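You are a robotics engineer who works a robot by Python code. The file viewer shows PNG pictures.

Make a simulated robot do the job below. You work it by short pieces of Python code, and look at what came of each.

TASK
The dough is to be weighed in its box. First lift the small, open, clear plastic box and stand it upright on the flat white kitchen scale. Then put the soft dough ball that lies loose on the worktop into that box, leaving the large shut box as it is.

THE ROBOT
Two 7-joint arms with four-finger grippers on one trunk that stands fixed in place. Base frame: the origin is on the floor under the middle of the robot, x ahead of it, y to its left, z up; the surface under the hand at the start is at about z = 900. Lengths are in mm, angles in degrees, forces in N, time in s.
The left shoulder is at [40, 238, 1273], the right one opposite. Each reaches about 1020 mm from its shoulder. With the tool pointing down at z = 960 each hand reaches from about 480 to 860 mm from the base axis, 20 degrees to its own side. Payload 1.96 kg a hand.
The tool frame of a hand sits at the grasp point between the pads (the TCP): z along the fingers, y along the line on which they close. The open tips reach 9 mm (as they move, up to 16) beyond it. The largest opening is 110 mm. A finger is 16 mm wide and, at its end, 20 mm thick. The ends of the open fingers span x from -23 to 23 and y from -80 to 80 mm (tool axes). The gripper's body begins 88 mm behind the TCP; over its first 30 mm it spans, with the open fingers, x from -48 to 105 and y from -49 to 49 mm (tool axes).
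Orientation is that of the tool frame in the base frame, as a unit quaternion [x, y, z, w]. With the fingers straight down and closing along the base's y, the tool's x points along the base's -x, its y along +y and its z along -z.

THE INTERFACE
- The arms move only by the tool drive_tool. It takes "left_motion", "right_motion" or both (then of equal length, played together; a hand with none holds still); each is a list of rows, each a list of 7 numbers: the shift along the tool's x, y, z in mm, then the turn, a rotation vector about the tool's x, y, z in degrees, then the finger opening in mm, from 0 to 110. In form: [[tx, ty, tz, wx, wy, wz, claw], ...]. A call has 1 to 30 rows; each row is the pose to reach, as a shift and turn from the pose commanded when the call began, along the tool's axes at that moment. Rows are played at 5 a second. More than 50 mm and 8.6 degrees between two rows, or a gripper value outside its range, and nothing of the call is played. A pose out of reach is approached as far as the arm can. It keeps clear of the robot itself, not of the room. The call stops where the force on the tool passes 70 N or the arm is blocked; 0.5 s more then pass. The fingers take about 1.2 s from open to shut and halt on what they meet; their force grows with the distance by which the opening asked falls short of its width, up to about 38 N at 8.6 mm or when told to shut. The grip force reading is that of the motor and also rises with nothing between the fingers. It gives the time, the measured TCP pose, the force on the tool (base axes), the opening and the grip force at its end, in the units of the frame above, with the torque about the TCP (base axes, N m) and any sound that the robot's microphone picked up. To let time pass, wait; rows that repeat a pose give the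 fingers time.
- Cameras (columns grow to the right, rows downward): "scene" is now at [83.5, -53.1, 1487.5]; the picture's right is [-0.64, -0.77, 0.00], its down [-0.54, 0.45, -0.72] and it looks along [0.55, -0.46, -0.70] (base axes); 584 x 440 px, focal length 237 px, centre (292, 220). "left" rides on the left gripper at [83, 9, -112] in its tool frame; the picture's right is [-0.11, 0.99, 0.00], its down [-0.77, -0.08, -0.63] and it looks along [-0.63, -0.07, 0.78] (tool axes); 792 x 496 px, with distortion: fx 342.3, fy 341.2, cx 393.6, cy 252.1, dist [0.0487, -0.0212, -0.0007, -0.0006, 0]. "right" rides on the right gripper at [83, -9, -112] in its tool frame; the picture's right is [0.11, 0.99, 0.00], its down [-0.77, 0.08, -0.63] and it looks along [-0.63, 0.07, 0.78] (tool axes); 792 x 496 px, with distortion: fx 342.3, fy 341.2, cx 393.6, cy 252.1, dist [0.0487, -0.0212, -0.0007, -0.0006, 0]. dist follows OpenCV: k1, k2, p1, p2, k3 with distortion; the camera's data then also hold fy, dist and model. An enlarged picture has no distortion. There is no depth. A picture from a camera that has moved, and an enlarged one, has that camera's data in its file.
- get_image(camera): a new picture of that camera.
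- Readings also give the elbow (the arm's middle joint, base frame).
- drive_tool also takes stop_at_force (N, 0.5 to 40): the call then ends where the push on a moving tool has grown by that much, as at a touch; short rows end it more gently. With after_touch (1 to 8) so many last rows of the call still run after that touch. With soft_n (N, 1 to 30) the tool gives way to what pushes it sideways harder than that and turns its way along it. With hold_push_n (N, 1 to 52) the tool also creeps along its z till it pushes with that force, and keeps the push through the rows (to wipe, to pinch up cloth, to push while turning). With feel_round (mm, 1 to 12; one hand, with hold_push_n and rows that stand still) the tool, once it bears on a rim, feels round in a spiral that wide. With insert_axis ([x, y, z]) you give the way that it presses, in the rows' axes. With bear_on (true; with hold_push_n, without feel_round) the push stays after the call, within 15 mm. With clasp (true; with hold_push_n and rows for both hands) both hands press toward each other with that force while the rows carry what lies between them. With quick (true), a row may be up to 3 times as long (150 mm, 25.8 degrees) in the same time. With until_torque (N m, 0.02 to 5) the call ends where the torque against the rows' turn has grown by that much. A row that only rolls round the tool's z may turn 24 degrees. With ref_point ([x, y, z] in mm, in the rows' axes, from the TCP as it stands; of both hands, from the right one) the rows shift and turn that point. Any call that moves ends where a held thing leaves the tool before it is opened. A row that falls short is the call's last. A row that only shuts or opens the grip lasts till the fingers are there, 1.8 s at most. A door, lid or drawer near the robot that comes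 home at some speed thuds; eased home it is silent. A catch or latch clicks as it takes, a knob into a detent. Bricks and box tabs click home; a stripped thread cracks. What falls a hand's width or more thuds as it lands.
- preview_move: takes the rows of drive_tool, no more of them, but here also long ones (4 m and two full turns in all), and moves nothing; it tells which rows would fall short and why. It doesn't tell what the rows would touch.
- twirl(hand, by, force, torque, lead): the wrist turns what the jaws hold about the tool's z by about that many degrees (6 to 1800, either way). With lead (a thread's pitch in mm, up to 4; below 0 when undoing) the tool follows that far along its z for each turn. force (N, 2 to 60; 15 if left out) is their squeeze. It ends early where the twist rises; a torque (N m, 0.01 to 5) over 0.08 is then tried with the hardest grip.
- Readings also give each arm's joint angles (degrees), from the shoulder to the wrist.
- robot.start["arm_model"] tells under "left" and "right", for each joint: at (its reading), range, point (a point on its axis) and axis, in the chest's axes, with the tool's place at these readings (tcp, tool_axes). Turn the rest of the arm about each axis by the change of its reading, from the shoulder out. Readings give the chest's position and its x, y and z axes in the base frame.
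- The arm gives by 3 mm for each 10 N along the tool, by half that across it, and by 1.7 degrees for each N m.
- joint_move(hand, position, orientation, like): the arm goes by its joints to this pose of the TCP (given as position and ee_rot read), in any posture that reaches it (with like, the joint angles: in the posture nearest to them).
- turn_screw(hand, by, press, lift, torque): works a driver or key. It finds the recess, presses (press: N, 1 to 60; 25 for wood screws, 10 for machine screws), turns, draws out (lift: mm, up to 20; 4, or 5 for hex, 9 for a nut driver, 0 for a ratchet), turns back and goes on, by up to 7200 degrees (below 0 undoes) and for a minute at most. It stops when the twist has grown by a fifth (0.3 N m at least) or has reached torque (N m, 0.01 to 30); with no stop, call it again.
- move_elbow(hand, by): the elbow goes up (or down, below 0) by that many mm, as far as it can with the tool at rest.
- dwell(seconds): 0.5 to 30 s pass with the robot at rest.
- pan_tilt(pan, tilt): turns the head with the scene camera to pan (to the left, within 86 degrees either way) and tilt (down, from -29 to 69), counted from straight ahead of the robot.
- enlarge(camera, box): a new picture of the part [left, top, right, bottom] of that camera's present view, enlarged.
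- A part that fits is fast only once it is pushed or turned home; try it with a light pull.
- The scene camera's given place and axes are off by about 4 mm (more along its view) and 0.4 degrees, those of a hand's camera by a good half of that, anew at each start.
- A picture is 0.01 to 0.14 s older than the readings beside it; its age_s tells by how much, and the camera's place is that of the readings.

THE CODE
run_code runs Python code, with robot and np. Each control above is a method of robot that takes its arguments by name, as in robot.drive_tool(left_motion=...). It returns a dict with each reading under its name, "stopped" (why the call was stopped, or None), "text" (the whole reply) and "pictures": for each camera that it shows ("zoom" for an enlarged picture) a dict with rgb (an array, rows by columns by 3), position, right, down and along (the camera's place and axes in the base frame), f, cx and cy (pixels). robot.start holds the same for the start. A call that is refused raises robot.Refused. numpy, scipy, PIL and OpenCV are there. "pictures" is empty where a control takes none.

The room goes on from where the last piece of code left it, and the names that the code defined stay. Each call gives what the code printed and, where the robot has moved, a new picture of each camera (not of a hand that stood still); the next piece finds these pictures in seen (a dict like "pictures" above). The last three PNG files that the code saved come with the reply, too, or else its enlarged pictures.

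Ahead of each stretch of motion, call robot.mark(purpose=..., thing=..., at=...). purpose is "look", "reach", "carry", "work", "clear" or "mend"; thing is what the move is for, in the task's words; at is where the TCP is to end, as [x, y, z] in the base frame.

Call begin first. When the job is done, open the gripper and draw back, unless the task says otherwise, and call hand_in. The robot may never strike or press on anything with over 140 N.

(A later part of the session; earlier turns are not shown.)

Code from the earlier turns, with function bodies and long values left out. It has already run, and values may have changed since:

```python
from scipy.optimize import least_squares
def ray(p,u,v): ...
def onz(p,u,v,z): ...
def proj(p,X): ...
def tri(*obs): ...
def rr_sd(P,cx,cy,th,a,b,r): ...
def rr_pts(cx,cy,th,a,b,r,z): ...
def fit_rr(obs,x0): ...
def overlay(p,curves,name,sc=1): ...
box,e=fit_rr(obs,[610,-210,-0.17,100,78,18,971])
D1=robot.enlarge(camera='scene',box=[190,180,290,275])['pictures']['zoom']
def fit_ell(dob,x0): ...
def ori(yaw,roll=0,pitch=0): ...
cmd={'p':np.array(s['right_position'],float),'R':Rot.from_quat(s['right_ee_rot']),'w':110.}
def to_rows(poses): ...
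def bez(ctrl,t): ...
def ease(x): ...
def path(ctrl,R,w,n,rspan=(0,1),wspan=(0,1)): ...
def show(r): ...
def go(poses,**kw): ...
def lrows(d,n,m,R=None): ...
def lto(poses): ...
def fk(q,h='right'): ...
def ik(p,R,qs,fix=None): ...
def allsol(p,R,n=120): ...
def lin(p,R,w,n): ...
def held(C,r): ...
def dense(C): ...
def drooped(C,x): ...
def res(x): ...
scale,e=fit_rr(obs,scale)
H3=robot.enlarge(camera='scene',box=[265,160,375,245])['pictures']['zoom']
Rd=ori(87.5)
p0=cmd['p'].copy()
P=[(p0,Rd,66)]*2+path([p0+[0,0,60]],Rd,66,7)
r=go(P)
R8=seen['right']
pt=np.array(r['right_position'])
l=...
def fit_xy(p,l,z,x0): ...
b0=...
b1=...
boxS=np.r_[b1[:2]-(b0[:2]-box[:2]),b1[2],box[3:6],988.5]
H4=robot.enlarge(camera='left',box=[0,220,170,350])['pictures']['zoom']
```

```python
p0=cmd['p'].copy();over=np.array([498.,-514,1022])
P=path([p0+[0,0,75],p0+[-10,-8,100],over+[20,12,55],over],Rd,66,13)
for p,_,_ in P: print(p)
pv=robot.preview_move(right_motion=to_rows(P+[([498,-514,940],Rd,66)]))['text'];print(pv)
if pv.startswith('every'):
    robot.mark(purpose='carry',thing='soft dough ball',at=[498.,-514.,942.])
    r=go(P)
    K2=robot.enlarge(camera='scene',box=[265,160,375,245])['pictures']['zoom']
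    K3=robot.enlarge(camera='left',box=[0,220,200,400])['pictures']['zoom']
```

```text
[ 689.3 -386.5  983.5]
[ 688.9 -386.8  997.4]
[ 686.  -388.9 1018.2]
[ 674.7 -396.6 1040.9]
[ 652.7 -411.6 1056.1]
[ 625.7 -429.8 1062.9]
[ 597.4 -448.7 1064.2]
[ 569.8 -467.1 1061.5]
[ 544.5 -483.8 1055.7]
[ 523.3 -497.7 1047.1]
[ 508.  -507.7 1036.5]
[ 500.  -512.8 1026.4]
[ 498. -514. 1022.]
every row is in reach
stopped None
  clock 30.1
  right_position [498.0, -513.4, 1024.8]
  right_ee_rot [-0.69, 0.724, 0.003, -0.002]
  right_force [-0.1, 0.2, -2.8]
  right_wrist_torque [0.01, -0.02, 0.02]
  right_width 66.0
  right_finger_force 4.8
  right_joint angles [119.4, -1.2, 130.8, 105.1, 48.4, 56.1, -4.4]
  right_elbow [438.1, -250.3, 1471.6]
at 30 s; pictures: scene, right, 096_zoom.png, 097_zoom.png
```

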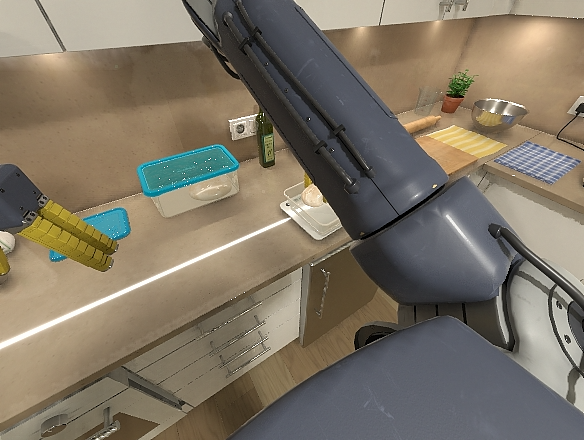

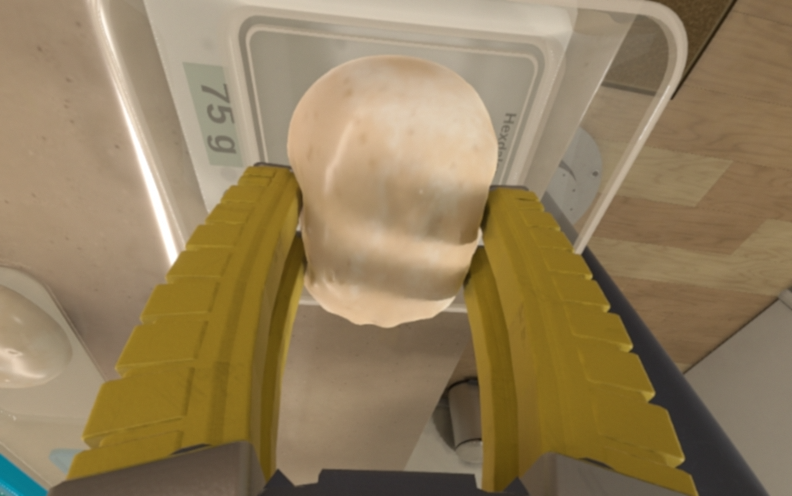

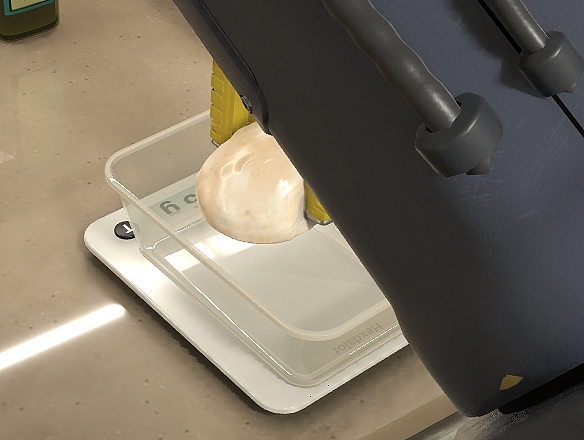

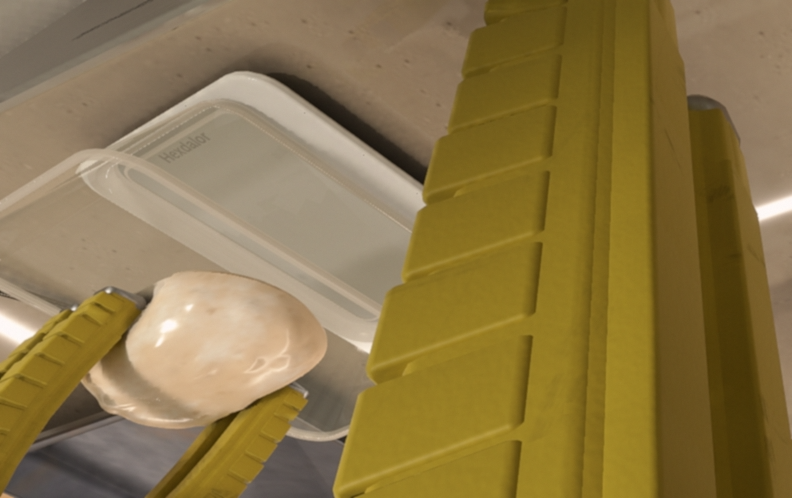

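```python
R9=seen['right'];pt=np.array(r['right_position'])
Q=np.array([onz(R9,u,v,988.5) for u,v in [(92,5),(125,120),(172,262),(590,3),(640,8),(672,22),(679,55),(650,122),(610,195),(582,247),(455,307),(305,301)]]);print(Q)
o=least_squares(lambda x:rr_sd(Q,x[0],x[1],x[2],105,78.5,23),[498,-516,-0.05]);print(o.x,np.degrees(o.x[2]),o.fun)
print('floor edge',[onz(R9,u,v,921) for u,v in [(270,28),(400,39),(520,50),(262,150),(505,170)]])
l=[(288,150),(298,105),(330,72),(385,55),(440,64),(478,98),(496,155),(465,285),(435,317),(385,327),(345,320),(315,300)]
for dz in (-10,-4,2):
    Q=np.array([onz(R9,u,v,pt[2]+dz) for u,v in l])-pt;print(dz,Q.min(0),Q.max(0),np.ptp(Q,axis=0))
x,e=fit_ell([(R9,l),(K2,[(196,190),(203,165),(225,143),(250,125),(203,215),(225,235),(260,243),(295,238)]),(K3,[(165,278),(210,272),(260,281),(300,303),(326,340),(315,368),(275,392),(210,421),(170,429),(120,418),(90,392)])],[*pt,40,62,25,0]);print(x,np.abs(e).mean())
```

```text
[[ 605.3 -580.3  988.5]
 [ 610.8 -541.4  988.5]
 [ 618.9 -463.4  988.5]
 [ 435.4 -590.9  988.5]
 [ 417.6 -590.4  988.5]
 [ 404.2 -587.   988.5]
 [ 395.8 -577.1  988.5]
 [ 393.4 -552.7  988.5]
 [ 393.9 -518.   988.5]
 [ 394.2 -485.8  988.5]
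 [ 454.7 -433.7  988.5]
 [ 549.4 -434.6  988.5]]
[ 502.8 -514.8   -0. ] -2.7423236661524895 [1.  4.2 8.5 0.7 1.  2.  1.9 2.5 3.6 4.9 0.3 3.8]
floor edge [array([ 565.4, -568.8,  921. ]), array([ 497.8, -568.2,  921. ]), array([ 432.7, -566.5,  921. ]), array([ 582.2, -502.4,  921. ]), array([ 421.9, -497.4,  921. ])]
-10 [-36.6 -62.9 -10. ] [ 40.9  68.9 -10. ] [ 77.5 131.8   0. ]
-4 [-34.4 -63.9  -4. ] [39.2 61.3 -4. ] [ 73.6 125.2   0. ]
2 [-32.3 -64.9   2. ] [37.5 53.8  2. ] [ 69.8 118.7   0. ]
[ 499.9 -513.2 1008.6   44.4   64.1   33.5    0. ] 1.4829586237010002
at 30 s; pictures: none, as the robot has not moved
```

```python
cmd['p']=pt.copy()
robot.mark(purpose='carry',thing='soft dough ball',at=[499.,-514.5,944.])
r=go(path([[499,-514.5,944]],Rd,66,9))
K2=robot.enlarge(camera='scene',box=[265,160,375,245])['pictures']['zoom']
K3=robot.enlarge(camera='left',box=[0,220,200,400])['pictures']['zoom']
```

```text
stopped None
  clock 32.9
  right_position [497.9, -514.7, 943.9]
  right_ee_rot [-0.69, 0.723, 0.002, -0.002]
  right_force [-0.4, 0.4, 2.7]
  right_wrist_torque [0.01, 0.08, 0.03]
  right_width 67.2
  right_finger_force 5.4
  right_joint angles [108.8, -1.4, 130.5, 103.5, 61.4, 56.0, -11.9]
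  right_elbow [468.4, -254.7, 1394.5]
at 33 s; pictures: scene, right, 100_zoom.png, 101_zoom.png
```

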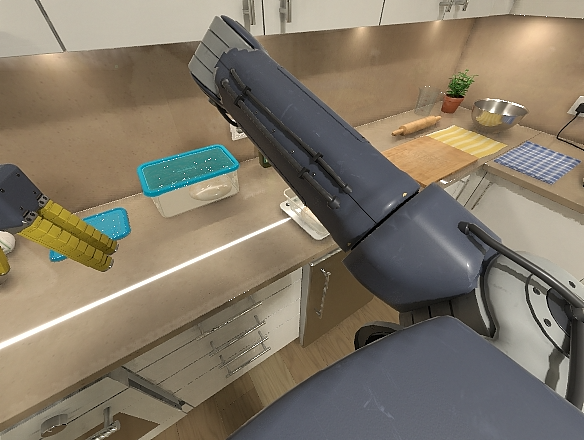

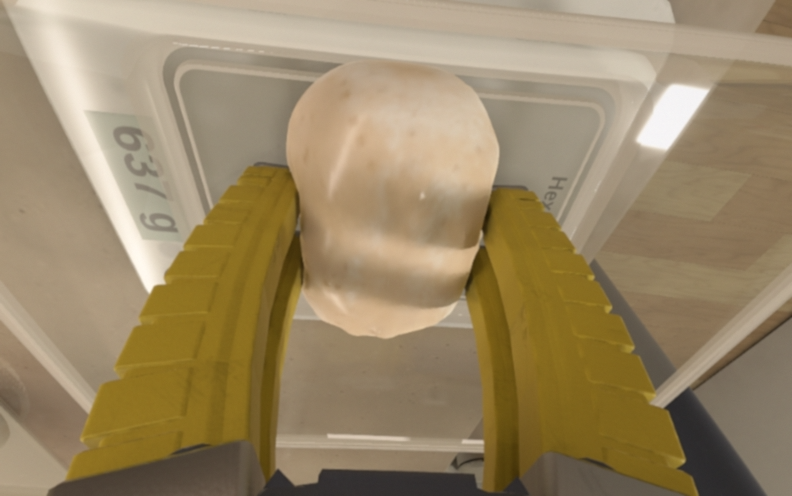

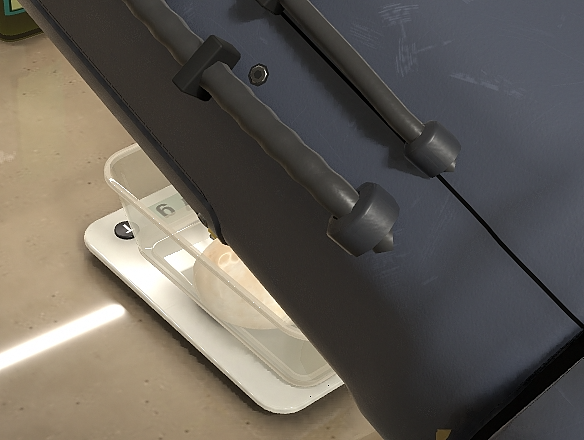

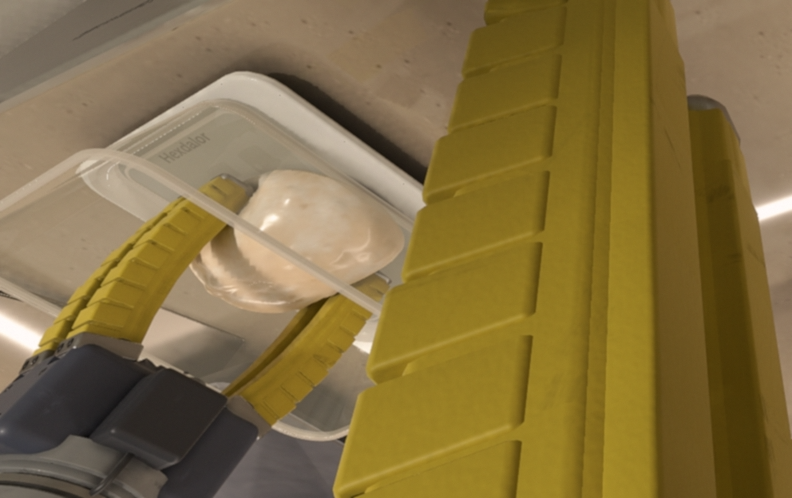

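```python
robot.mark(purpose='clear',thing='soft dough ball',at=[499.,-514.5,1125.])
r=go([(cmd['p'],cmd['R'],102)])
if r['stopped'] is None and r['right_width']>95:
    r=go(path([cmd['p']+[0,0,180]],Rd,110,10,wspan=(0.45,0.8)))
    K2=robot.enlarge(camera='scene',box=[265,160,375,245])['pictures']['zoom']
    K3=robot.enlarge(camera='left',box=[0,220,200,400])['pictures']['zoom']
```

```text
stopped None
  clock 34.8
  right_position [497.9, -515.4, 945.8]
  right_ee_rot [-0.69, 0.724, 0.002, -0.002]
  right_force [-1.0, -0.9, -0.3]
  right_wrist_torque [0.0, 0.01, 0.01]
  right_width 102.0
  right_finger_force 1.1
  right_joint angles [108.9, -1.4, 130.4, 103.5, 61.4, 56.1, -11.9]
  right_elbow [464.3, -250.5, 1397.0]
stopped None
  clock 37.2
  right_position [499.6, -513.1, 1122.6]
  right_ee_rot [-0.689, 0.724, 0.003, -0.003]
  right_force [0.3, -0.4, 0.2]
  right_wrist_torque [0.0, 0.0, 0.02]
  right_width 110.0
  right_finger_force 0.1
  right_joint angles [124.3, -6.2, 121.5, 103.9, 38.7, 70.4, -5.7]
  right_elbow [414.6, -218.6, 1511.1]
at 37 s; pictures: scene, right, 105_zoom.png, 106_zoom.png
```

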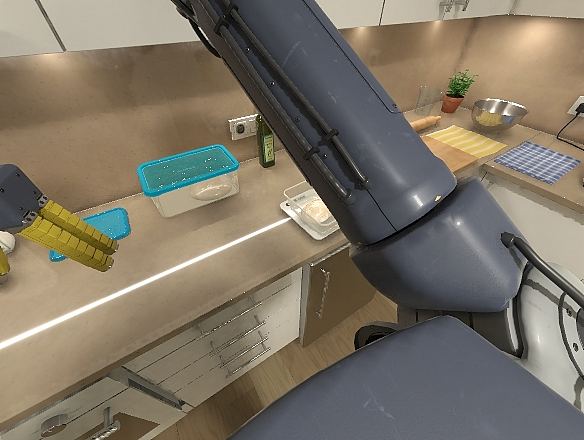

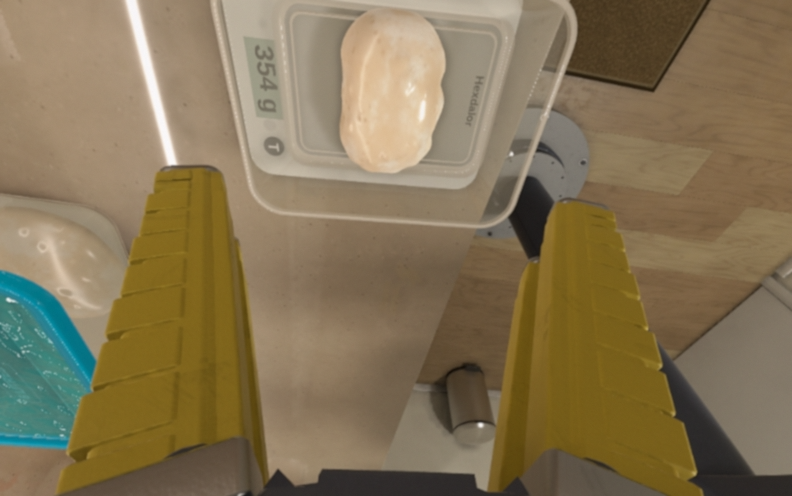

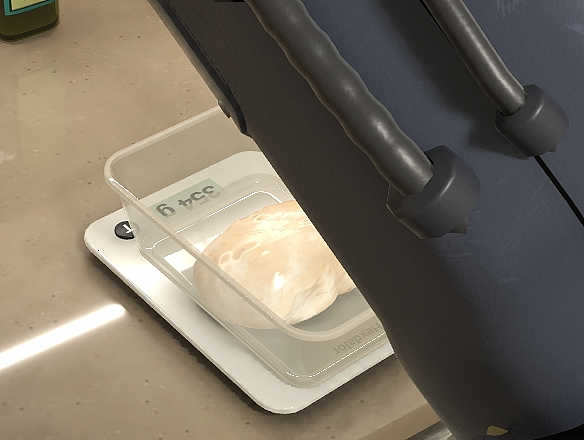

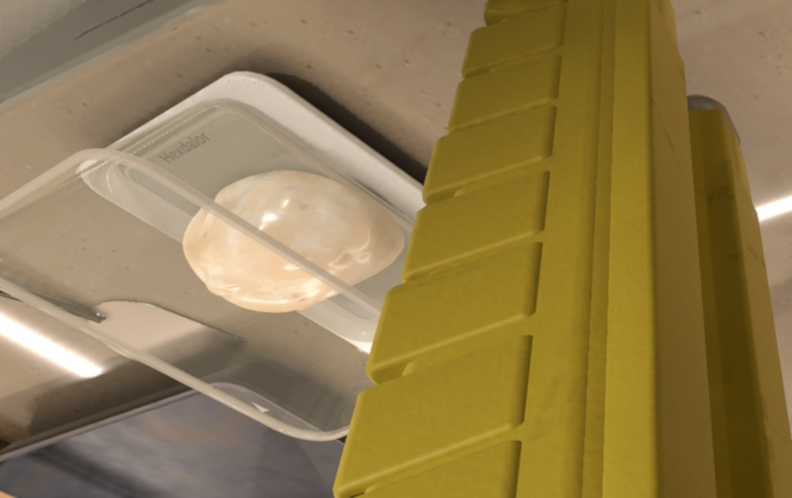

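Request:
hand_in()

```text
Handed in.
```

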